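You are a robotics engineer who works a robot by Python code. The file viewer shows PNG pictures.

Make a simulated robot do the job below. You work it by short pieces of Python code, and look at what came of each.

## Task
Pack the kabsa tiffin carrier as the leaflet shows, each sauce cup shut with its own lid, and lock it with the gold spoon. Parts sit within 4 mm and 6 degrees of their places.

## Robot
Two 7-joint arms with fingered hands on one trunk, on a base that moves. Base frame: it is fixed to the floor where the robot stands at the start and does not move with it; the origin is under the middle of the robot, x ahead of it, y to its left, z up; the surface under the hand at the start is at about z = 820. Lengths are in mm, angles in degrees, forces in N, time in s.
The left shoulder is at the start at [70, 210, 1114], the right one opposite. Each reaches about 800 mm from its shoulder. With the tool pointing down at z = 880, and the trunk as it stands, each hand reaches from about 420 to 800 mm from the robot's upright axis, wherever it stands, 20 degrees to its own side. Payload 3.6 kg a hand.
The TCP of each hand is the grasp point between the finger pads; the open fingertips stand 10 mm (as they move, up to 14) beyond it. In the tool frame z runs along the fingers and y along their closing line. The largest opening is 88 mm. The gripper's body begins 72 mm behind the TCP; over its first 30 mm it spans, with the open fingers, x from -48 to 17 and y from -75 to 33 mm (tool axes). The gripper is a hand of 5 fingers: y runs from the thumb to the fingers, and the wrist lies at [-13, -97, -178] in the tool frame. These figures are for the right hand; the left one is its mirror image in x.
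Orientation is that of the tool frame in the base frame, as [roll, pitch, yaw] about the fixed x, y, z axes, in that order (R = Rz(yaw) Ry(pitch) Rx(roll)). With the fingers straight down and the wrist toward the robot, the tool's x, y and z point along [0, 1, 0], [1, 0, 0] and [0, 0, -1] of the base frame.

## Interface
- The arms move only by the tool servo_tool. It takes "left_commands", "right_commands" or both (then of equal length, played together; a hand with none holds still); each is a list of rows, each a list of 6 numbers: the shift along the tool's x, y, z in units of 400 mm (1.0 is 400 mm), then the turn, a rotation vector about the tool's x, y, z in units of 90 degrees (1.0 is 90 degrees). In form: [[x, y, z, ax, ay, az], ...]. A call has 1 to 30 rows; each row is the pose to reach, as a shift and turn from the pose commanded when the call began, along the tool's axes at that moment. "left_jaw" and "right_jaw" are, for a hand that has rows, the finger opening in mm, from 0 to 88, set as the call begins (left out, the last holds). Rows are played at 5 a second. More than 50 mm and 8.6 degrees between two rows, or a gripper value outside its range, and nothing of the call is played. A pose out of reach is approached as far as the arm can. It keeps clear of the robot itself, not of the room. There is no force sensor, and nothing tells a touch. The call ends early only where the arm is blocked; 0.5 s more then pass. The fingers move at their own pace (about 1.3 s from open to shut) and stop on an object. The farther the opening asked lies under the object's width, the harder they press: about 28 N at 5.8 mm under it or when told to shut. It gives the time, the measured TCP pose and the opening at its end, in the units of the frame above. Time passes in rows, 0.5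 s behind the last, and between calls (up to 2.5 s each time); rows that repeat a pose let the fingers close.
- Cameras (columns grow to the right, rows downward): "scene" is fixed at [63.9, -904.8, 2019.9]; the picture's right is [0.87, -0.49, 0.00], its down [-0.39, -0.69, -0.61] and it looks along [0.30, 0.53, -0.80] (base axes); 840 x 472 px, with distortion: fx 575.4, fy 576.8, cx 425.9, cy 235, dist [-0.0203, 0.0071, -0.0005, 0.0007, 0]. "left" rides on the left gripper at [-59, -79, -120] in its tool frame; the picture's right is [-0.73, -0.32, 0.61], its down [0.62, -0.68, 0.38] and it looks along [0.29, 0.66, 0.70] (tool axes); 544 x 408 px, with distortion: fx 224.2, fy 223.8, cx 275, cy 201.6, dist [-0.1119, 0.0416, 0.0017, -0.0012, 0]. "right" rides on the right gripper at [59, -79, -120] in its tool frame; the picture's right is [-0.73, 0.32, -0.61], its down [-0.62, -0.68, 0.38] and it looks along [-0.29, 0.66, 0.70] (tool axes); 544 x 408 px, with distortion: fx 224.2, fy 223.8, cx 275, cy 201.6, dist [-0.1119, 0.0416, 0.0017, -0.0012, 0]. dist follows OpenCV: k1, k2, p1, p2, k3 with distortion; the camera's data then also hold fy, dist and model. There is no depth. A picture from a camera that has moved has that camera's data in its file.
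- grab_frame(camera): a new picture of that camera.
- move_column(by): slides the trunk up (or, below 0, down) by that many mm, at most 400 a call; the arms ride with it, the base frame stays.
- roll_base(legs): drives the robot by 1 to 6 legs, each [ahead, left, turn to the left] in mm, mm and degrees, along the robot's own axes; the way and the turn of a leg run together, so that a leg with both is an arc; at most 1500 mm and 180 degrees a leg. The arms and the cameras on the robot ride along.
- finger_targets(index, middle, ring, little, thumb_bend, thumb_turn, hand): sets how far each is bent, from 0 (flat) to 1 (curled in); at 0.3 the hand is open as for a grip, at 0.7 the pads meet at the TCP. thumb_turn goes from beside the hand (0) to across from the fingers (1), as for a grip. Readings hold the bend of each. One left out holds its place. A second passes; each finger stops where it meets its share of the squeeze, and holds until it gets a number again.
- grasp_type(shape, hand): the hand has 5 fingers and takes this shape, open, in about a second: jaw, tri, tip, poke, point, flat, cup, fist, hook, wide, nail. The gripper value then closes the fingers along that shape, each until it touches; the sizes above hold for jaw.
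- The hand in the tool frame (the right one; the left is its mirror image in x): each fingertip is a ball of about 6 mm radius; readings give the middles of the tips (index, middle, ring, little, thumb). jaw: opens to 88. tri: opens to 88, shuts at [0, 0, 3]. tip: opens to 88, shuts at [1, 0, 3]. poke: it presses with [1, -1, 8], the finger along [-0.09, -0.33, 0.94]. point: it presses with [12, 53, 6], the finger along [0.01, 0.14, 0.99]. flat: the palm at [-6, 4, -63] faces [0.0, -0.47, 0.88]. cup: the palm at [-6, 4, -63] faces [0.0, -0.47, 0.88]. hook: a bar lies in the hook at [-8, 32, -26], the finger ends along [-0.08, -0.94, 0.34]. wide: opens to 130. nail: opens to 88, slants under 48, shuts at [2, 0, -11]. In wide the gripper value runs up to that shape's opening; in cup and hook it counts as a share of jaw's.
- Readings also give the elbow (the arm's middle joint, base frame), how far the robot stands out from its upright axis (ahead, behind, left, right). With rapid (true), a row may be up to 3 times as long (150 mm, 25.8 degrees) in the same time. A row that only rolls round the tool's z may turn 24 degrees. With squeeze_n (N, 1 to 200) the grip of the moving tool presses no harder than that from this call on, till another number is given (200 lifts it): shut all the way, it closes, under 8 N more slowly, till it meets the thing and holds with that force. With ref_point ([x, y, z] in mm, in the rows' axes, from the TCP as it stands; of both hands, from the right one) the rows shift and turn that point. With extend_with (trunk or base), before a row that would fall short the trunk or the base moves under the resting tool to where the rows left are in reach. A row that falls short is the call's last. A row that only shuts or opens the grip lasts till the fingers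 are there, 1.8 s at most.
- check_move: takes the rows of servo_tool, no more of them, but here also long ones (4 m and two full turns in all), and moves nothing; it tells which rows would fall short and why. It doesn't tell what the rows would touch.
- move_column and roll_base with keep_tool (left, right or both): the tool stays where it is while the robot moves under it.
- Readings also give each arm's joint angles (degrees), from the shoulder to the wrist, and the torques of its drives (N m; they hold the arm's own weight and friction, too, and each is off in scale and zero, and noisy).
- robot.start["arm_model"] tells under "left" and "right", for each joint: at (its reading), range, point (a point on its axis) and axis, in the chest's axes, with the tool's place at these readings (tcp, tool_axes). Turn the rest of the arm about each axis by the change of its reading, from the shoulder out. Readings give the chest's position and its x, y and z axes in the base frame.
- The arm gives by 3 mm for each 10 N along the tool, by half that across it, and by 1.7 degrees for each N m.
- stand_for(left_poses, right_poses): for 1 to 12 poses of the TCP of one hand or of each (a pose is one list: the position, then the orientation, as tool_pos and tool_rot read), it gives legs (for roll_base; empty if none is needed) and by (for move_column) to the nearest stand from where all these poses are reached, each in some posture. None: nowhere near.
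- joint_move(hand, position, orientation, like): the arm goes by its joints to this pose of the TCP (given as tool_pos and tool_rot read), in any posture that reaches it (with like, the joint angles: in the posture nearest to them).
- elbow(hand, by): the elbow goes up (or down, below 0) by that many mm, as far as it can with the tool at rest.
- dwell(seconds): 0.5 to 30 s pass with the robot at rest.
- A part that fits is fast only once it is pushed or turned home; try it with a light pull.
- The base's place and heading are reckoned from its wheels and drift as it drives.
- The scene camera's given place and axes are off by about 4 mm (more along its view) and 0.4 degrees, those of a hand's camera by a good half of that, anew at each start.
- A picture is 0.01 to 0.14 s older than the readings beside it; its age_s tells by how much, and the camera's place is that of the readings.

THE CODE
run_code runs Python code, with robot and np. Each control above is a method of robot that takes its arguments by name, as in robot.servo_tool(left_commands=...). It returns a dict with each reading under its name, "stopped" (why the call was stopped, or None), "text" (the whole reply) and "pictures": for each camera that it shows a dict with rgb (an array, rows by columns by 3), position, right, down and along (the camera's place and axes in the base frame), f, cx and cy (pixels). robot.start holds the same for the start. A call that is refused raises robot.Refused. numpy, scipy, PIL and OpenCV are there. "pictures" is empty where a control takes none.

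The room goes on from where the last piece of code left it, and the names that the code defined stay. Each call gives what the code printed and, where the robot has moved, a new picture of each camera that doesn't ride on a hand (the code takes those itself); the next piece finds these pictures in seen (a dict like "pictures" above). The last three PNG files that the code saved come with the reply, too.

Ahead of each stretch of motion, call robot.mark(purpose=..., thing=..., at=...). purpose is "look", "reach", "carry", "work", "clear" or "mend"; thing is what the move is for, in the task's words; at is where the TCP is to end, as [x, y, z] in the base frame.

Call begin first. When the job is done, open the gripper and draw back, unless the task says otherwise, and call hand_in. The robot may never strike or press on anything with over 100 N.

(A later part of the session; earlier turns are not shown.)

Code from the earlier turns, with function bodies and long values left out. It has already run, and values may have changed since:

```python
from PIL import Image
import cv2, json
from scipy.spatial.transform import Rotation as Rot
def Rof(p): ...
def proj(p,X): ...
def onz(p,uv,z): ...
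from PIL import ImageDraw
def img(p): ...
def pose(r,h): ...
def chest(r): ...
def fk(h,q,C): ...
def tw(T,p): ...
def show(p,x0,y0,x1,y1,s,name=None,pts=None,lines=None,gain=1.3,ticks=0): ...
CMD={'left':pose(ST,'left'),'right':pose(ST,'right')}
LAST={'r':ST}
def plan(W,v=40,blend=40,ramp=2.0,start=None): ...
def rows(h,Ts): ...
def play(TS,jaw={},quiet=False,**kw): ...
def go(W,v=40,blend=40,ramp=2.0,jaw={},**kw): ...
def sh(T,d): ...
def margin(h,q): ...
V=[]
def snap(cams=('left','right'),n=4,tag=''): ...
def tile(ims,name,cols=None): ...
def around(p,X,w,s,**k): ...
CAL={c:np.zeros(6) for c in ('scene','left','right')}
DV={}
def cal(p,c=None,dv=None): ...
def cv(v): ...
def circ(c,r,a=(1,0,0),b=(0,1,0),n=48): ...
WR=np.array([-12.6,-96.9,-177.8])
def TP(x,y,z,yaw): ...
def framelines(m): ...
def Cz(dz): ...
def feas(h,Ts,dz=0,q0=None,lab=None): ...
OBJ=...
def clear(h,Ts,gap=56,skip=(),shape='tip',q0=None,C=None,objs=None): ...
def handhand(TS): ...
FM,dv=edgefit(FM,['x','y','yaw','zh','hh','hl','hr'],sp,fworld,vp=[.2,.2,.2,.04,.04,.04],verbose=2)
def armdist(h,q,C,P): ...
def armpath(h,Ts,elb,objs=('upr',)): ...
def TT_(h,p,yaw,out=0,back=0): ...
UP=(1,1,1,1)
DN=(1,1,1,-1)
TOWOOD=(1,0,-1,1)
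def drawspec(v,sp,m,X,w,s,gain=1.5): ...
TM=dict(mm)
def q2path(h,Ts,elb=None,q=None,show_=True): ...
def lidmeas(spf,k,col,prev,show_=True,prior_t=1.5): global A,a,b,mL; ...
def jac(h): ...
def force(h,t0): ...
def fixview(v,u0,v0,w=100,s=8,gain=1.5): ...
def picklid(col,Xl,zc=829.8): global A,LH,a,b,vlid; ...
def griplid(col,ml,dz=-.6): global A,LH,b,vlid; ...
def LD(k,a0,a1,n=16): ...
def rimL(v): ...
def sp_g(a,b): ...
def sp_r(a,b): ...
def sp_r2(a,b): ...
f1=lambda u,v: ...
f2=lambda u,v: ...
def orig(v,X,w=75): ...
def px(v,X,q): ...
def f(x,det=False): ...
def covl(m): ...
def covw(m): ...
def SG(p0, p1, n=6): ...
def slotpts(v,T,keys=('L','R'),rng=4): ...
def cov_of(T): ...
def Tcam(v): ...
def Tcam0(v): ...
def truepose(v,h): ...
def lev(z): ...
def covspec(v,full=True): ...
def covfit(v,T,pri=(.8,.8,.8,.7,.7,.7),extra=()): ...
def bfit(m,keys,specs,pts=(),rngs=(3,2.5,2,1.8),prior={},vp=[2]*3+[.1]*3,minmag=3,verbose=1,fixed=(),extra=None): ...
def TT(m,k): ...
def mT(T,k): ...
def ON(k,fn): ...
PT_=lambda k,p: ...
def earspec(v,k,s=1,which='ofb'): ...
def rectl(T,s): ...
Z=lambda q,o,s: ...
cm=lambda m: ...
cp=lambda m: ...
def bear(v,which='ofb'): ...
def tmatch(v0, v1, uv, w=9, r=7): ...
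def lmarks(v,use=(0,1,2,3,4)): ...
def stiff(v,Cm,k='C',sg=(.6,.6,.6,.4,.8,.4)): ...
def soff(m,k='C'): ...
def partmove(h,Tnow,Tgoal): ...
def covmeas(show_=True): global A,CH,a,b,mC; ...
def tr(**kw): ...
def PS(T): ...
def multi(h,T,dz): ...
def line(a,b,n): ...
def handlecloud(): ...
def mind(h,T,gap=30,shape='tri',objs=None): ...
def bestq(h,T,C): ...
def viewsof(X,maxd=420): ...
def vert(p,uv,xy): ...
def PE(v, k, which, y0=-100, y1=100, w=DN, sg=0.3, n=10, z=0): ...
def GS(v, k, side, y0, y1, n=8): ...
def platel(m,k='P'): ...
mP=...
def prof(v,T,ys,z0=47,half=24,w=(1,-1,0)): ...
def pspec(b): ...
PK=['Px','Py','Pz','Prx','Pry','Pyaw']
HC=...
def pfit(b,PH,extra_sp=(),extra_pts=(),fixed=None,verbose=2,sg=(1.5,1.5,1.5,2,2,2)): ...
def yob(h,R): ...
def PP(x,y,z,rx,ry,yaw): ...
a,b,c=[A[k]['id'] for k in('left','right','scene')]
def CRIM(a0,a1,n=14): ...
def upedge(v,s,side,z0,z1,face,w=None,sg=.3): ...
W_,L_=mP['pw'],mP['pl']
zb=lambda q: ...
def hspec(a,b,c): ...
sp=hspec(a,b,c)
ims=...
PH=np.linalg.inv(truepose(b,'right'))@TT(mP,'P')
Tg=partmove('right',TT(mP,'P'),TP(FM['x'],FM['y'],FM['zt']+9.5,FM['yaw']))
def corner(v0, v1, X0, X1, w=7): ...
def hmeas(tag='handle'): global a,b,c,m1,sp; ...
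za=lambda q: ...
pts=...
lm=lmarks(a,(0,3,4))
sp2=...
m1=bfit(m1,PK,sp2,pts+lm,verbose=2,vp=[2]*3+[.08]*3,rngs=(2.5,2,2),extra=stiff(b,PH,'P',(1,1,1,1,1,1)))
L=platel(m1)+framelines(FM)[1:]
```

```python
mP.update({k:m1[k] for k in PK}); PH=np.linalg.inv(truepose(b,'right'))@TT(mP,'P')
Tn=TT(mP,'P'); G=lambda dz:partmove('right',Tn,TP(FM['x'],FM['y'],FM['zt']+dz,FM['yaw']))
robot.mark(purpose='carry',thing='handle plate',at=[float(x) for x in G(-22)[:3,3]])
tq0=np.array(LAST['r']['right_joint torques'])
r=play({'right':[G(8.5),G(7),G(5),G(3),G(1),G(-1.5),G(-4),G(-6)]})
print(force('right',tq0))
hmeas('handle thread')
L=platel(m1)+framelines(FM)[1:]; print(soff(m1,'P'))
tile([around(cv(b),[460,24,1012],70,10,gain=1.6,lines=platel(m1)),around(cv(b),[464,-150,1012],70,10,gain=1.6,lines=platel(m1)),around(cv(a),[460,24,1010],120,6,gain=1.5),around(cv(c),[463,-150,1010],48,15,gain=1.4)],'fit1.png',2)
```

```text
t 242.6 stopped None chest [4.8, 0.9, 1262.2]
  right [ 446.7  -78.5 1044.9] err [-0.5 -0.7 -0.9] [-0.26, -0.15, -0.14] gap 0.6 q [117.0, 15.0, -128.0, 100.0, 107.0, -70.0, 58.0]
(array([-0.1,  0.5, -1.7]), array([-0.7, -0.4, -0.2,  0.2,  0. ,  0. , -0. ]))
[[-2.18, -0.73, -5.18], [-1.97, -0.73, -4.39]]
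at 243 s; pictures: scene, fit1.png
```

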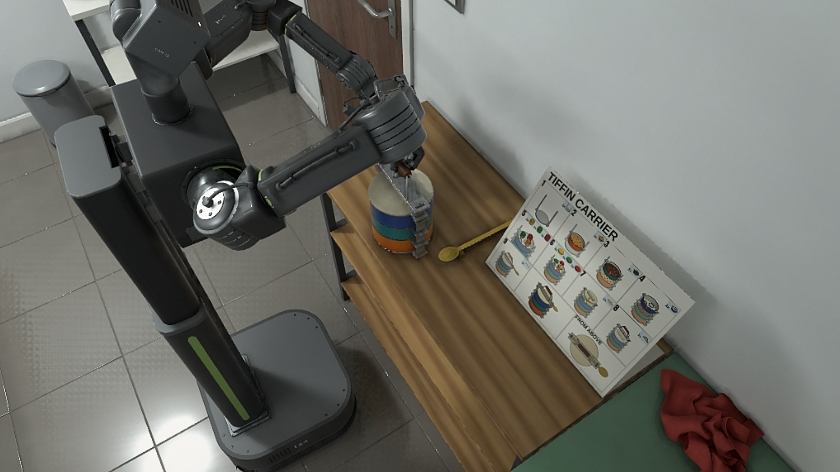

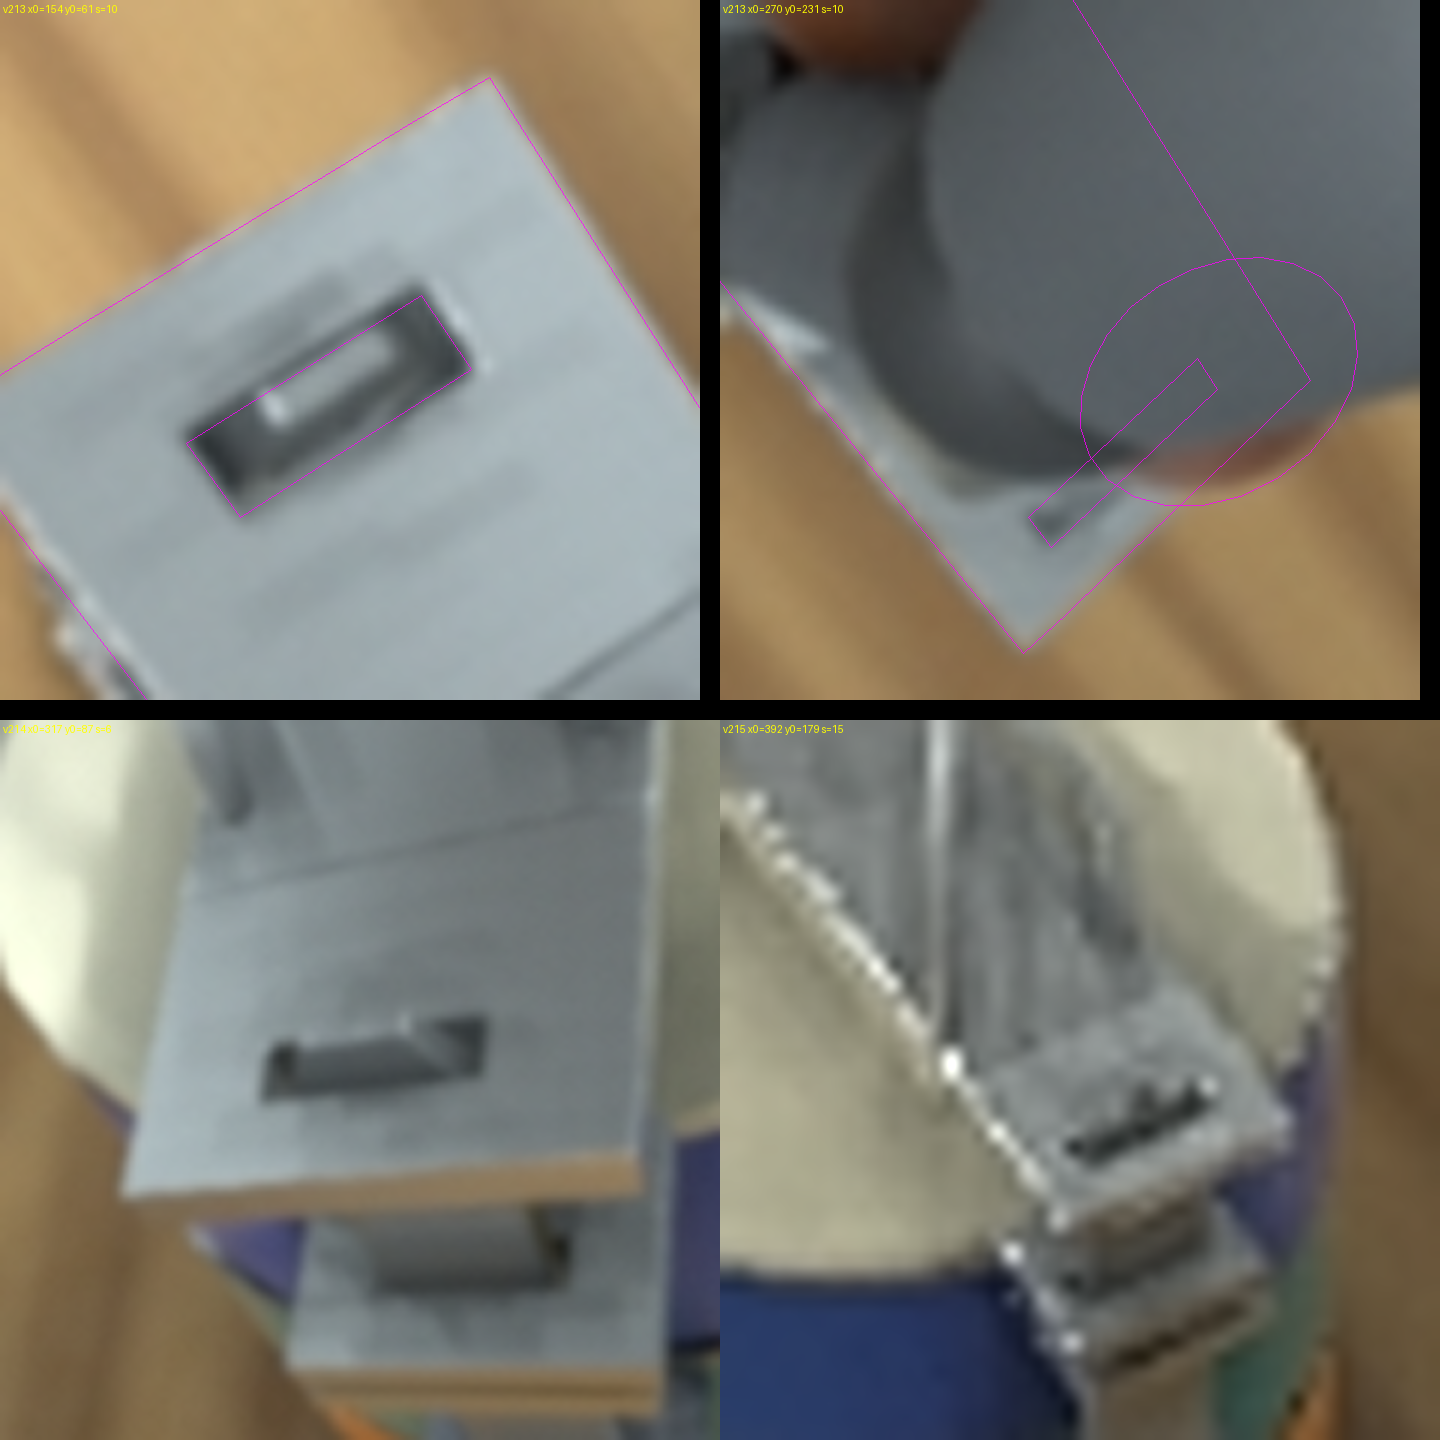

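```python
r=play({'right':[G(-8.5),G(-12),G(-15.5),G(-18.5),G(-21),G(-22.5),G(-23.3)]})
print(force('right',tq0))
hmeas('handle down')
print(soff(m1,'P'))
tile([around(cv(b),[460,24,996],70,10,gain=1.6,lines=platel(m1)),around(cv(b),[464,-150,996],70,10,gain=1.6,lines=platel(m1)),around(cv(a),[460,24,996],120,6,gain=1.5),around(cv(c),[463,-150,996],48,15,gain=1.4)],'fit1.png',2)
```

```text
t 244.3 stopped None chest [-0.9, 1.3, 1262.8]
  right [ 448.7  -79.1 1026.2] err [ 2.4 -0.2 12.8] [0.24, -1.33, 0.41] gap 1.2 q [115.0, 14.0, -129.0, 99.0, 104.0, -67.0, 58.0]
(array([ -6.4,   2.8, -32.3]), array([-13.3,  -3.2,  -6.1,   6.1,   0.7,   2.3,   0.7]))
[[1.05, -0.87, -24.49], [3.73, -0.85, -23.85]]
at 244 s; pictures: scene, fit1.png
```

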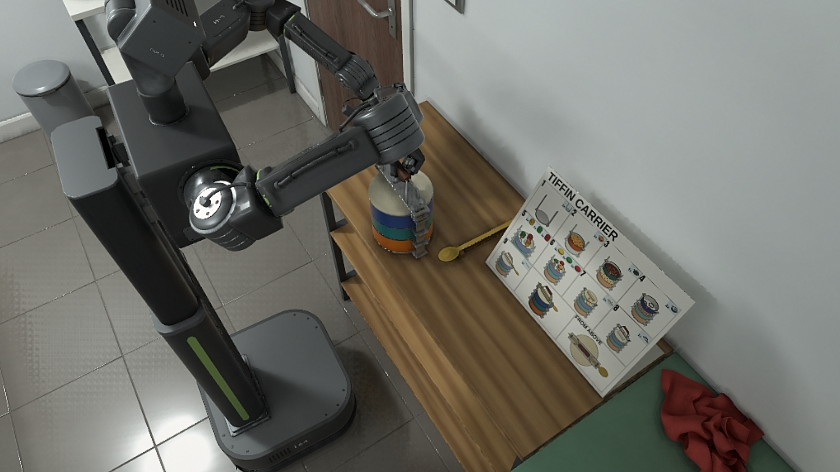

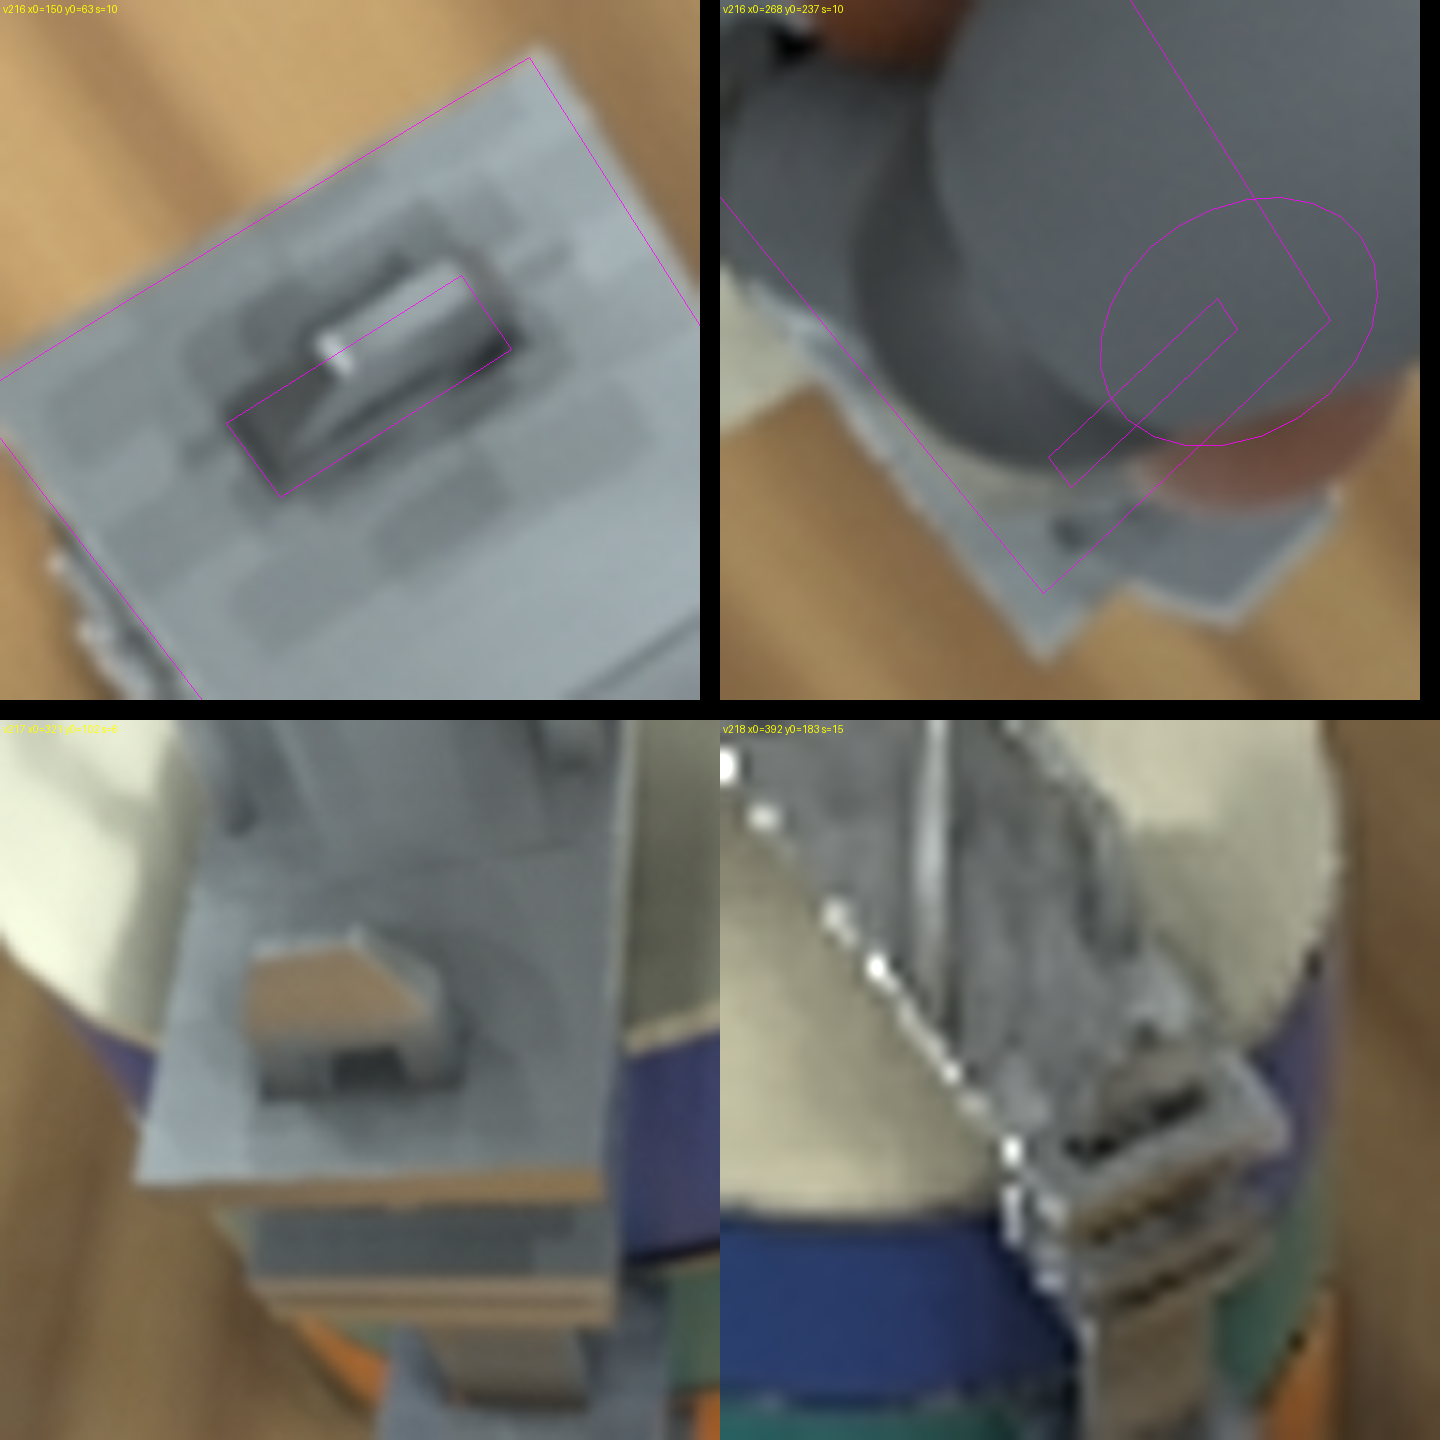

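```python
T0=CMD['right'].copy(); Tn_=sh(T0,[0,0,11.5]); zt=T0[:3,2]
OBJ['handle']=tw(TP(FM['x'],FM['y'],997,FM['yaw']),HC)
Tup=sh(Tn_,-48*zt+[0,0,6])
PR=[sh(T0,[0,0,6]),Tn_,Tn_]+plan({'right':[Tup]},v=22,start={'right':Tn_})['right']
clear('right',PR,44,shape='tri'); print(Tup[:3,3])
robot.mark(purpose='clear',thing='handle plate',at=[float(x) for x in Tup[:3,3]])
r=play({'right':PR},jaw={'right':44})
a0,b0,c0=a,b,c; A=snap(('right','left','scene'),tag='handle free'); a,b,c=[A[k]['id'] for k in('left','right','scene')]; DV[a]=DV[211].copy(); DV[b]=DV[210].copy(); DV[c]=DV[212].copy()
show(cv(b),0,0,544,408,2,'r.png',gain=1.2); show(cv(a),290,0,480,260,4,'l.png',gain=1.5);
```

```text
right -6:curl/handle -2:curl/handle -2:curl/handle 3:curl/handle 11:middle/handle 11:index/handle 14:index/handle
[ 472.6  -63.2 1067.8]
t 246.2 stopped None chest [4.1, 2.1, 1263.3]
  right [ 472.3  -65.4 1065.5] err [-0.3 -2.2 -2.3] [0.04, -0.18, -0.05] gap 45.0 q [116.0, 13.0, -125.0, 92.0, 110.0, -74.0, 52.0]
at 246 s; pictures: scene, r.png, l.png
```

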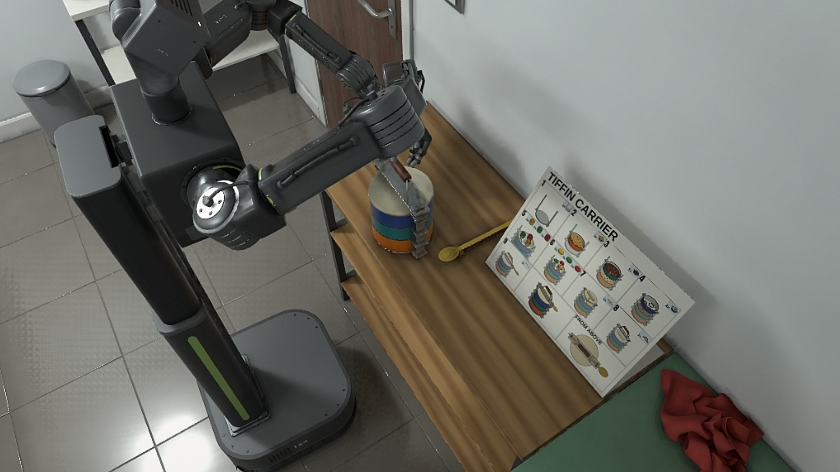

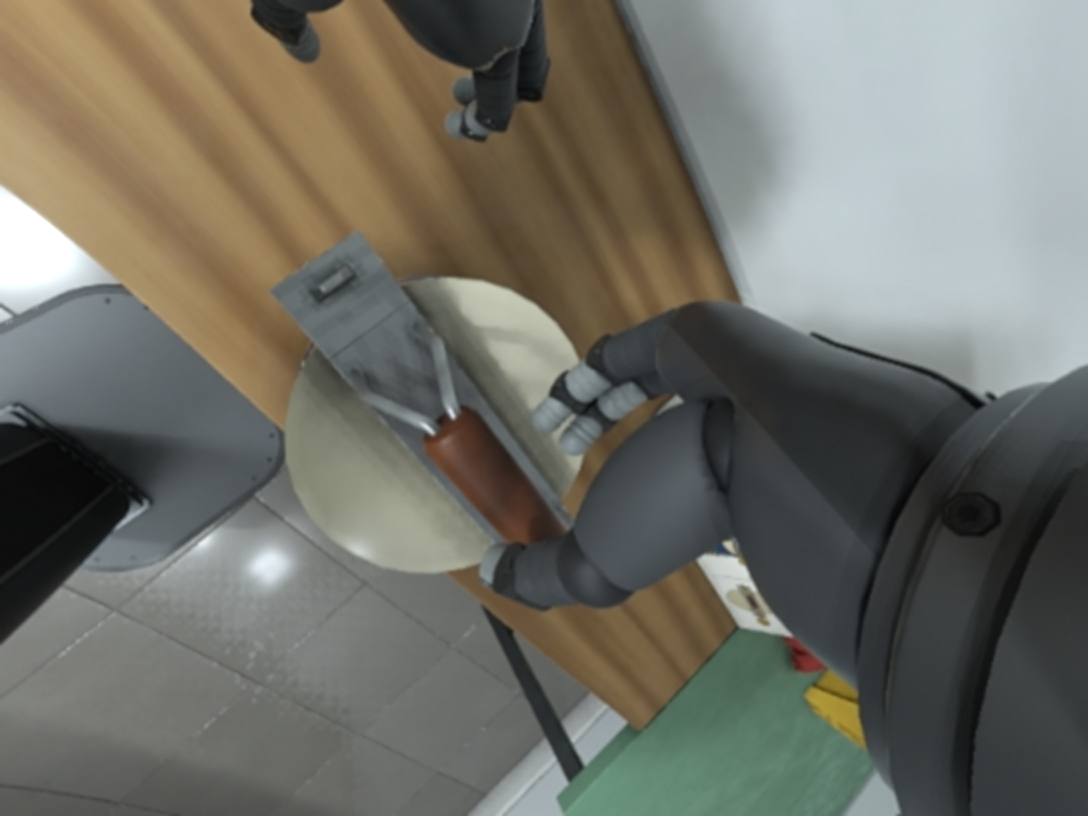

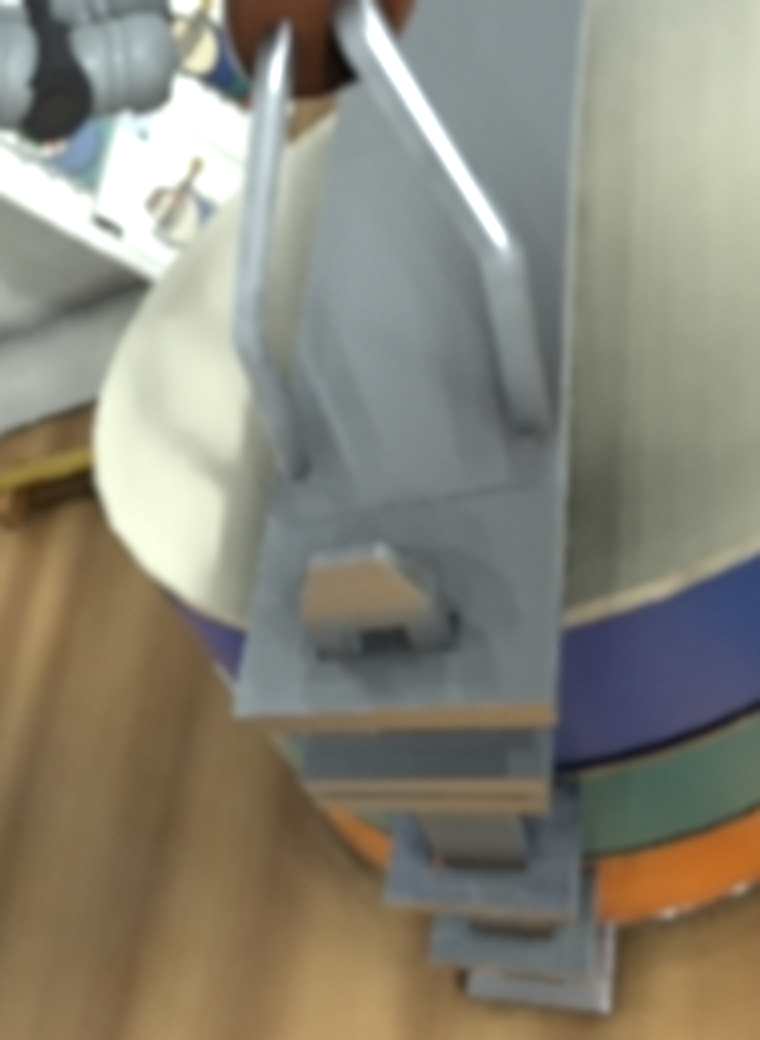

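```python
m1={**TM,**mP,**mT(TP(FM['x'],FM['y'],998,FM['yaw']),'P')}
za=lambda q:Z(q,(290,0),4)
pts=[(a,PT_('P',[W_,L_,0]),za((235,717)),.7),(a,PT_('P',[-W_,L_,0]),za((556,704)),.7)]
lm=lmarks(a,(3,4))
# tip of the left upright in the left view, against the reference view
q,sc=tmatch(177,a,np.array([378.,139.]),w=7,r=5); print(q,sc)
Xt=onz(cv(177),[378.,139.],1017.8)[0]; print(Xt)
def dspec(a,b,c):
    return [PE(b,'P','+x',84,100,w=TOWOOD),PE(b,'P','-x',-10,60,w=UP),PE(b,'P','+x',10,66,w=UP),PE(b,'P','-x',88,100,w=TOWOOD,n=6),PE(b,'P','L',w=TOWOOD),(b,CRIM(120,225),DN,.3),(b,CRIM(-5,60),DN,.3),GS(b,'P',-1,-10,30),GS(b,'P',1,-10,30),
    (a,ON('P',SG([17,L_,0],[-17,L_,0],10)),TOWOOD,.3),(a,ON('P',SG(lambda m:[8,L_,-m['pt']],lambda m:[-8,L_,-m['pt']])),DN,.3),(a,ON('P',SG([W_,-20,0],[W_,60,0])),UP,.3),
    (c,CRIM(200,245),DN,.3),(c,CRIM(-50,0),DN,.3),(c,ON('P',SG([-15,-L_,0],[15,-L_,0])),TOWOOD,.4)]
sp=dspec(a,b,c)
m1=bfit(m1,PK+['pt'],sp,pts+lm+[(a,(lambda m:Xt),q,.3)],verbose=2,vp=[2]*3+[.08]*3,rngs=(4,3,2.5,2),prior={'Prx':(0,1),'Pry':(0,1.5)}); print(soff(m1,'P'))
L=platel(m1)+framelines(FM)[1:]
tile([around(cv(a),[460,24,1002],60,12,gain=1.7),around(cv(a),[460,24,1002],60,12,gain=1.7,lines=L),around(cv(195),[460,24,1002],60,12,gain=1.7,lines=framelines(FM)[1:]),drawspec(b,sp,m1,[462,-60,1000],240,3)],'fit1.png',2)
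```

```text
mark 3 weak 0.68
[373. 138.] 0.3929591178894043
[ 457.    24.  1017.8]
{'Px': '463.02~0.26', 'Py': '-69.18~0.24', 'Pz': '1000.71~0.52', 'Prx': '-1.64~0.34', 'Pry': '-1.49~0.28', 'Pyaw': '2.71~0.15', 'pt': '5.93~0.32'}
0:v219:10:0.12 1:v219:10:-0.01 2:v219:4:-1.63 3:v219:6:0.03 4:v219:7:-0.05 5:v219:14:-0.04 6:v219:14:0.42 7:v219:8:-0.79 8:v219:8:-0.56 9:v220:10:0.05 10:v220:6:0.01 11:v220:4:0.15 12:v221:14:-0.03 13:v221:14:0.08 14:v221:6:-0.02
p0:v220:[-0.8, 0.1] p1:v220:[-0.0, -0.6] p2:v220:[-0.2, 0.0] p3:v220:[5.9, 0.0]
219 [0.03, 0.0, -0.02] [ 0.4  3.1 -0.2]
220 [0.0, -0.05, 0.01] [-1.6  0.8  0.2]
221 [0.03, -0.01, 0.0] [-0.   0.8  0.6]
[[-0.36, -0.43, -19.69], [2.85, -0.32, -14.4]]
at 246 s; pictures: fit1.png
```

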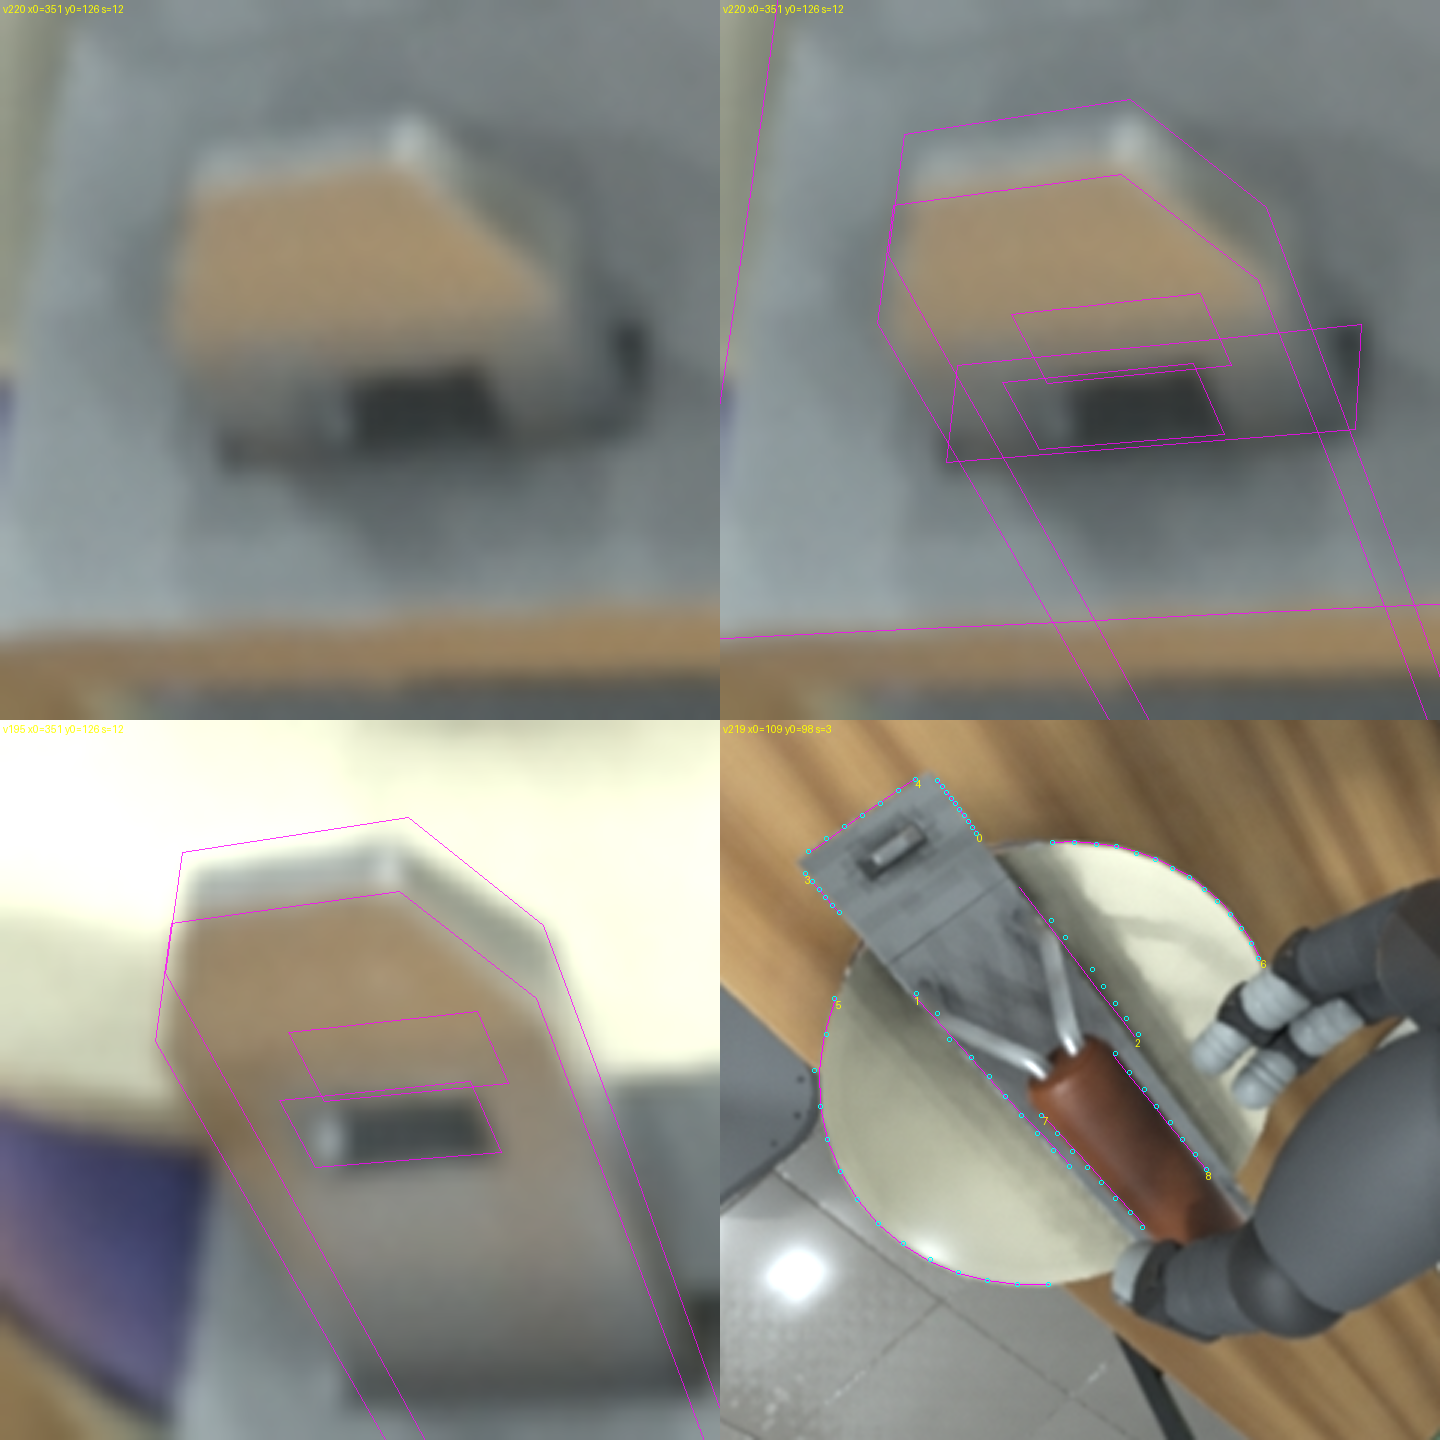

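```python
DV[a]=DV[211].copy(); DV[c]=DV[212].copy()
for uv in ((265,10),(310,35),(335,50),(280,90),(250,250),(450,300),(425.6,201.4),(432.7,228.1),(436.7,243.7),(408,248),(500,160),(500,205)):
    q,sc=tmatch(211,a,np.array(uv,float),w=7,r=3) if uv[1]>10 else (np.array(uv),0); print(uv,np.round(q-uv,2),round(sc,2),end=' | ')
print()
for uv in ((421,250),(424,238),(422,225),(385,245),(374,215),(432,200),(450,255),(560,250)):
    q,sc=tmatch(206,c,np.array(uv,float),w=6,r=3); print(uv,np.round(q-uv,2),round(sc,2),end=' | ')
mL=dict(m1,**mT(TP(FM['x'],FM['y'],998,FM['yaw']),'P'))
tile([around(cv(c),[463,-150,1000],48,15,gain=1.4),around(cv(c),[463,-150,1000],48,15,gain=1.4,lines=platel(mL)+framelines(FM)[1:]),around(cv(206),[463,-150,1000],48,15,gain=1.4),around(cv(206),[463,-150,1000],48,15,gain=1.4,lines=framelines(FM)[1:])],'fit1.png',2)
```

```text
(265, 10) [0 0] 0 | (310, 35) [0.5 3. ] 0.37 | (335, 50) [ 0.3 -0.2] 0.66 | (280, 90) [0. 0.] 0.96 | (250, 250) [0. 0.] 1.0 | (450, 300) [-0.2  0.2] 0.97 | (425.6, 201.4) [-0.3  0.5] 0.97 | (432.7, 228.1) [-0.2  0.2] 0.97 | (436.7, 243.7) [0. 0.] 1.0 | (408, 248) [0. 0.] 1.0 | (500, 160) [0. 0.] 1.0 | (500, 205) [0. 0.] 1.0 | 
(421, 250) [0. 0.] 0.96 | (424, 238) [0. 0.] 0.98 | (422, 225) [0.2 0. ] 0.91 | (385, 245) [0. 0.] 0.99 | (374, 215) [0.2 0. ] 0.99 | (432, 200) [ 0.8 -1. ] 0.97 | (450, 255) [0. 0.] 0.97 | (560, 250) [0. 0.] 1.0 |
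at 246 s; pictures: fit1.png
```

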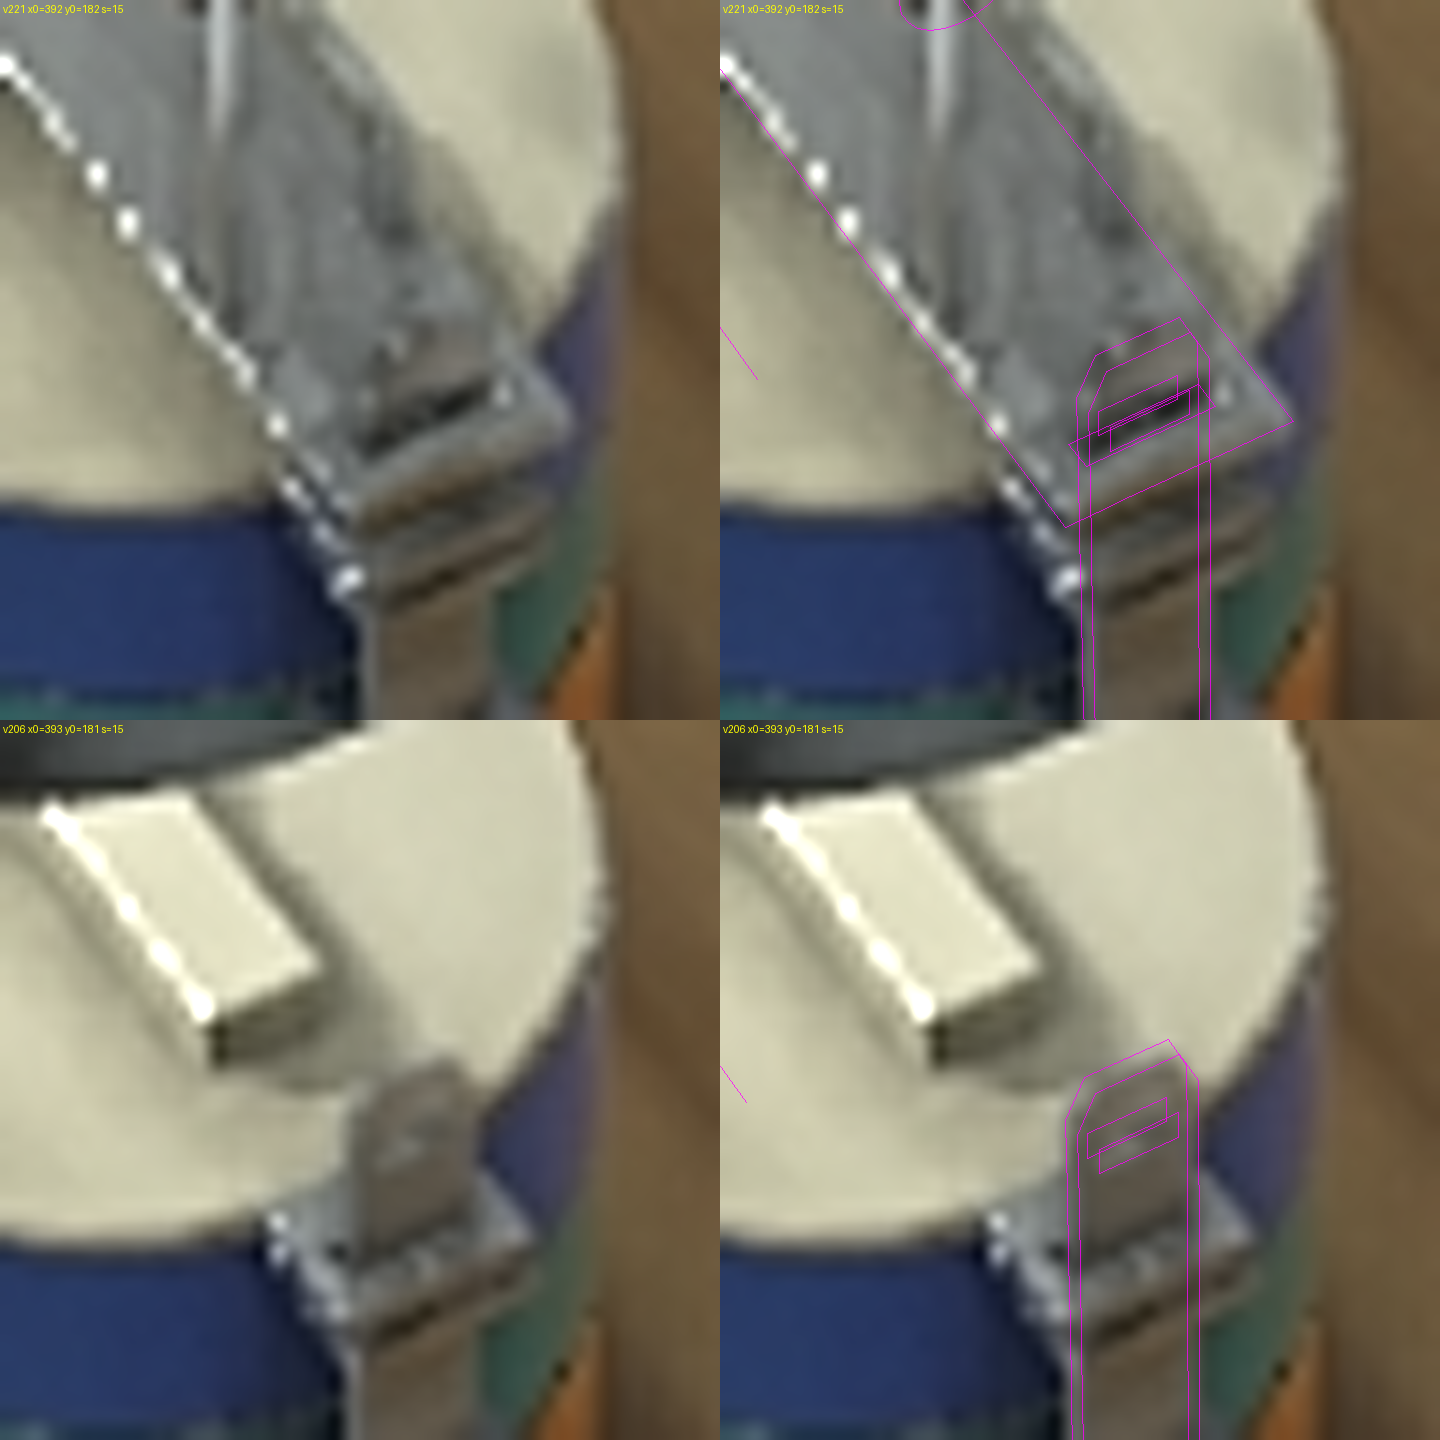

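```python
def same(v,v0):
    p=cal(V[v],None,np.zeros(6)); q=cv(v0); c_=CAL[p['cam']]; pos,R=p['raw']
    d=np.zeros(6); d[:3]=R@(q['position']-pos)-c_[:3]; d[3:]=np.degrees(Rot.from_matrix((Rof(q)@R.T).T).as_rotvec())-c_[3:]; DV[v]=d
same(a,211); print(cv(a)['position']-cv(211)['position'],np.abs(Rof(cv(a))-Rof(cv(211))).max())
def rect(v,T,y0,y1,hw,s=8,z=0,gain=1.5):
    p=cv(v); ys=np.arange(y0,y1,1/s); xs=np.arange(-hw,hw,1/s); Y,X=np.meshgrid(ys,xs); uv=proj(p,tw(T,np.c_[X.ravel(),Y.ravel(),np.full(X.size,z)])).astype(np.float32)
    I=cv2.remap(img(p).astype(np.float32),uv[:,0].reshape(X.shape),uv[:,1].reshape(X.shape),cv2.INTER_CUBIC)
    im=Image.fromarray(np.clip(I*gain,0,255).astype(np.uint8)); d=ImageDraw.Draw(im)
    for y in range(int(np.ceil(y0/5)*5),int(y1),5): d.line([((y-y0)*s,0),((y-y0)*s,6)],fill=(255,255,255)); d.text(((y-y0)*s+2,6),str(y),fill=(255,255,255))
    for x in range(int(np.ceil(-hw/2)*2),int(hw),2): d.line([(0,(x+hw)*s),(6,(x+hw)*s)],fill=(255,255,255)); d.text((8,(x+hw)*s-5),str(x),fill=(255,255,255))
    return im
TS_=TP(548.5,-201.3,838,2.2-90)
tile([rect(v,TS_,150,235,13,16) for v in (196,198,200)],'a.png',1)
```

```text
[0. 0. 0.] 2.220446049250313e-16
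at 246 s; pictures: a.png
```

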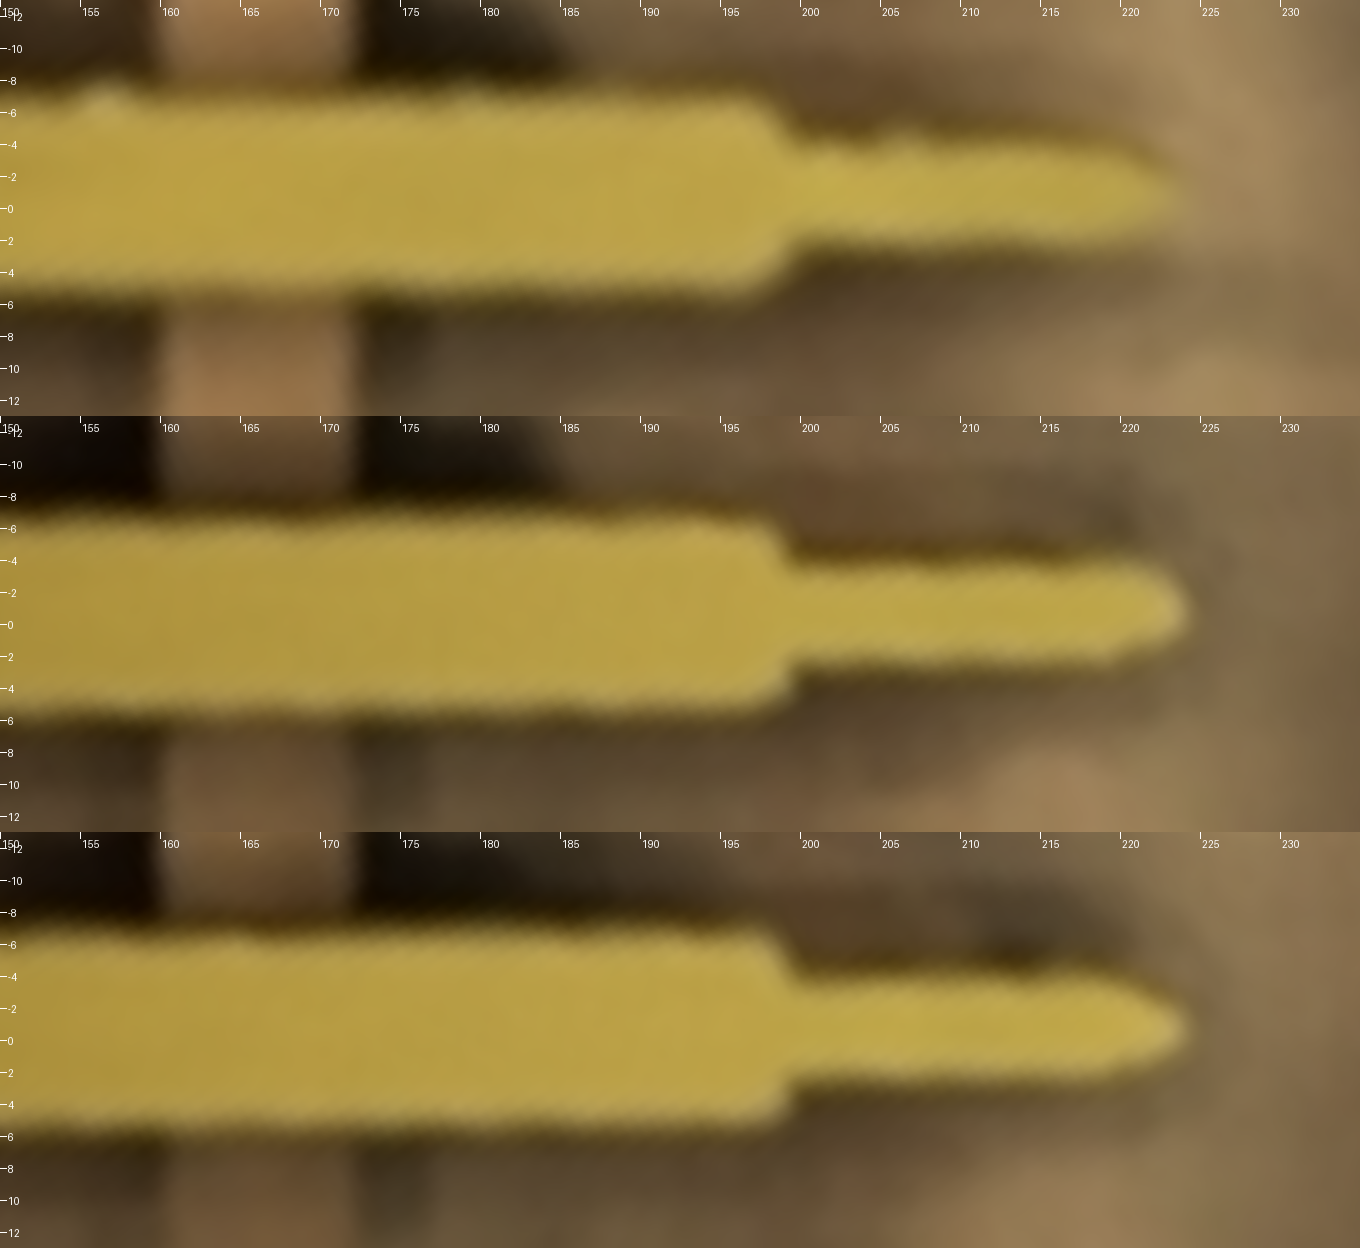

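```python
print(LAST['r']['right_fingertips'],LAST['r']['right_elbow'])
OBJ['handle']=tw(TP(FM['x'],FM['y'],998,FM['yaw']),HC); OBJ2=OBJ
ALLC=np.concatenate([OBJ[k] for k in('upr','orange','teal','blue','cover','handle')])
for x,back,out in ((575,-4,-4),(575,-5,-5),(577,-6,-3),(580,-3,-3)):
    T=TT_('right',[x,-201,839],-87.8,out,back); q=bestq('right',T,Cz(149)); F_,pp=fk('right',q,Cz(149))
    print(x,back,out,mind('right',T),f'm{margin("right",q):.0f} a{armdist("right",q,Cz(149),ALLC):.0f}',np.round(q).astype(int).tolist(),np.round(pp[3]))
TSG=TT_('right',[576,-201,839],-87.8,-4.5,-4.5)
W=[TT_('right',(545,-125,1080),-25,-4,-25),TT_('right',(598,-195,985),-78,0,-12),sh(TSG,[8,0,42])]
PR=plan({'right':W},v=40,blend=[50,60,0])['right']; print(len(PR))
clear('right',PR+[TSG],34,shape='tri'); print(feas('right',PR+[TSG],149,q0=np.array(LAST['r']['right_joint angles']))); q2path('right',PR+[TSG])
for e in (1185,1240,1300): armpath('right',PR+[TSG],e,('upr','cover','handle'))
handhand({'left':[CMD['left']]*len(PR),'right':PR})
print(robot.check_move(right_commands=rows('right',PR+[TSG]))['text'][:600])
```

```text
[[7.5, 27.6, 3.3], [-8.3, 28.5, 2.4], [-21.1, -6.5, -46.4], [-30.0, -7.1, -51.9], [0.4, -28.9, 1.8]] [351.3, -256.6, 1383.4]
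575 -4 -4 (np.float64(4.654066964326866), 'wrist/cover') m7 a18 [82, 8, -136, 52, 91, -74, 136] [ 371. -234. 1202.]
575 -5 -5 (np.float64(8.530636438536035), 'wrist/cover') m7 a21 [82, 8, -135, 51, 92, -74, 134] [ 371. -234. 1202.]
577 -6 -3 (np.float64(8.107054956556539), 'wrist/cover') m8 a21 [83, 10, -134, 53, 90, -73, 136] [ 371. -242. 1204.]
580 -3 -3 (np.float64(3.8669675948197764), 'wrist/cover') m7 a17 [82, 7, -136, 50, 90, -74, 136] [ 371. -229. 1199.]
19
right 13:index/handle 17:thumb/handle 20:thumb/handle . . . . . . . . . . . . . . . . 7:wrist/cover
0:m13 1:m13 2:m13 3:m14 4:m14 5:m14 6:m14 7:m14 8:m14 9:m13 10:m13 11:m12 12:m11 13:m10 14:m9 15:m8 16:m7 17:m6 18:m5 19:m7
13/m7 15/m8 17/m9 18/m11 20/m12 21/m14 22/m15 22/m14 22/m13 21/m11 20/m9 19/m8 18/m6 17/m5 15/m4 12/m2 9/m1 7/m0 6/m0 4/m0 end [86, 4, -147, 51, 103, -69, 134]
right 1185 166 170 175 179 183 186 186 180 170 161 152 143 136 129 119 98 73 56 51 20
right 1240 167 170 175 179 183 186 186 180 171 161 152 143 136 129 119 98 73 57 52 20
right 1300 167 170 175 179 183 186 186 180 171 161 152 143 136 129 119 98 75 58 53 20
[53, 62, 77, 95, 114, 133, 148, 153, 154, 153, 152, 155, 160, 165, 156, 135, 117, 109, 107]
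every row is in reach
right fingertips at the last pose, as now bent (base frame): [[583.0, -230.0, 833.0], [568.0, -230.0, 834.0], [558.0, -201.0, 886.0], [550.0, -201.0, 893.0], [574.0, -173.0, 838.0]]
at 246 s; pictures: scene
```

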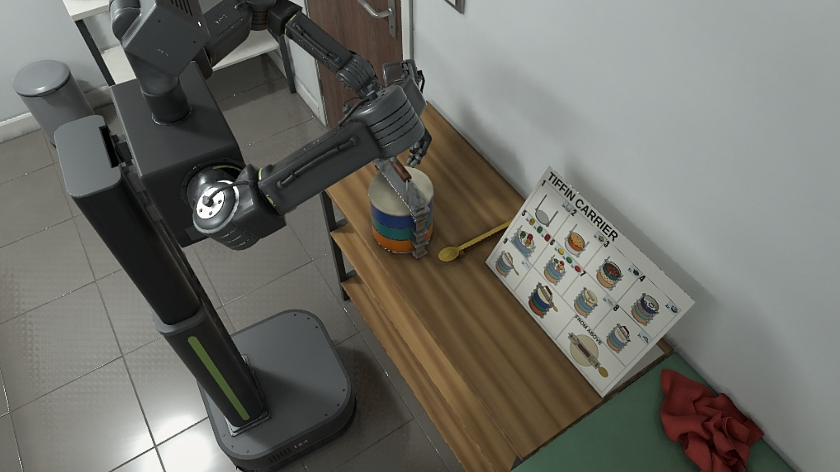

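```python
def wristl(h,v):
    r=V[v]['rd']; q=np.array(r[h+'_joint angles']); C=chest(r); F_,pp=fk(h,q,C); T=pose(r,h)
    w=tw(T,WR*([1,1,1] if h=='right' else [-1,1,1]))[0]; fa=(pp[5]-pp[4])/np.linalg.norm(pp[5]-pp[4]); ha=(pp[6]-pp[5])/np.linalg.norm(pp[6]-pp[5]); ax=np.cross(fa,ha); ax/=np.linalg.norm(ax)
    u=np.cross(ax,fa); d=w-cv(v)['position']; d/=np.linalg.norm(d); e1=np.cross(d,[0,0,1.]); e1/=np.linalg.norm(e1)
    return [circ(w,58,e1,np.cross(d,e1),48),circ(w+45*ax,40,fa,u,32),circ(w-45*ax,40,fa,u,32),line(w,w+100*ha,4),line(w,w-150*fa,4)],w
ims=[]
for v,h,w_,s in ((195,'right',200,3),(197,'right',80,8),(202,'right',200,3),(192,'left',80,8),(192,'right',100,6),(0,'right',80,8)):
    L,w=wristl(h,v); ims.append(around(cv(v),w,w_,s,gain=2.0,lines=L))
tile(ims,'a.png',3)
```

```text
at 246 s; pictures: a.png
```

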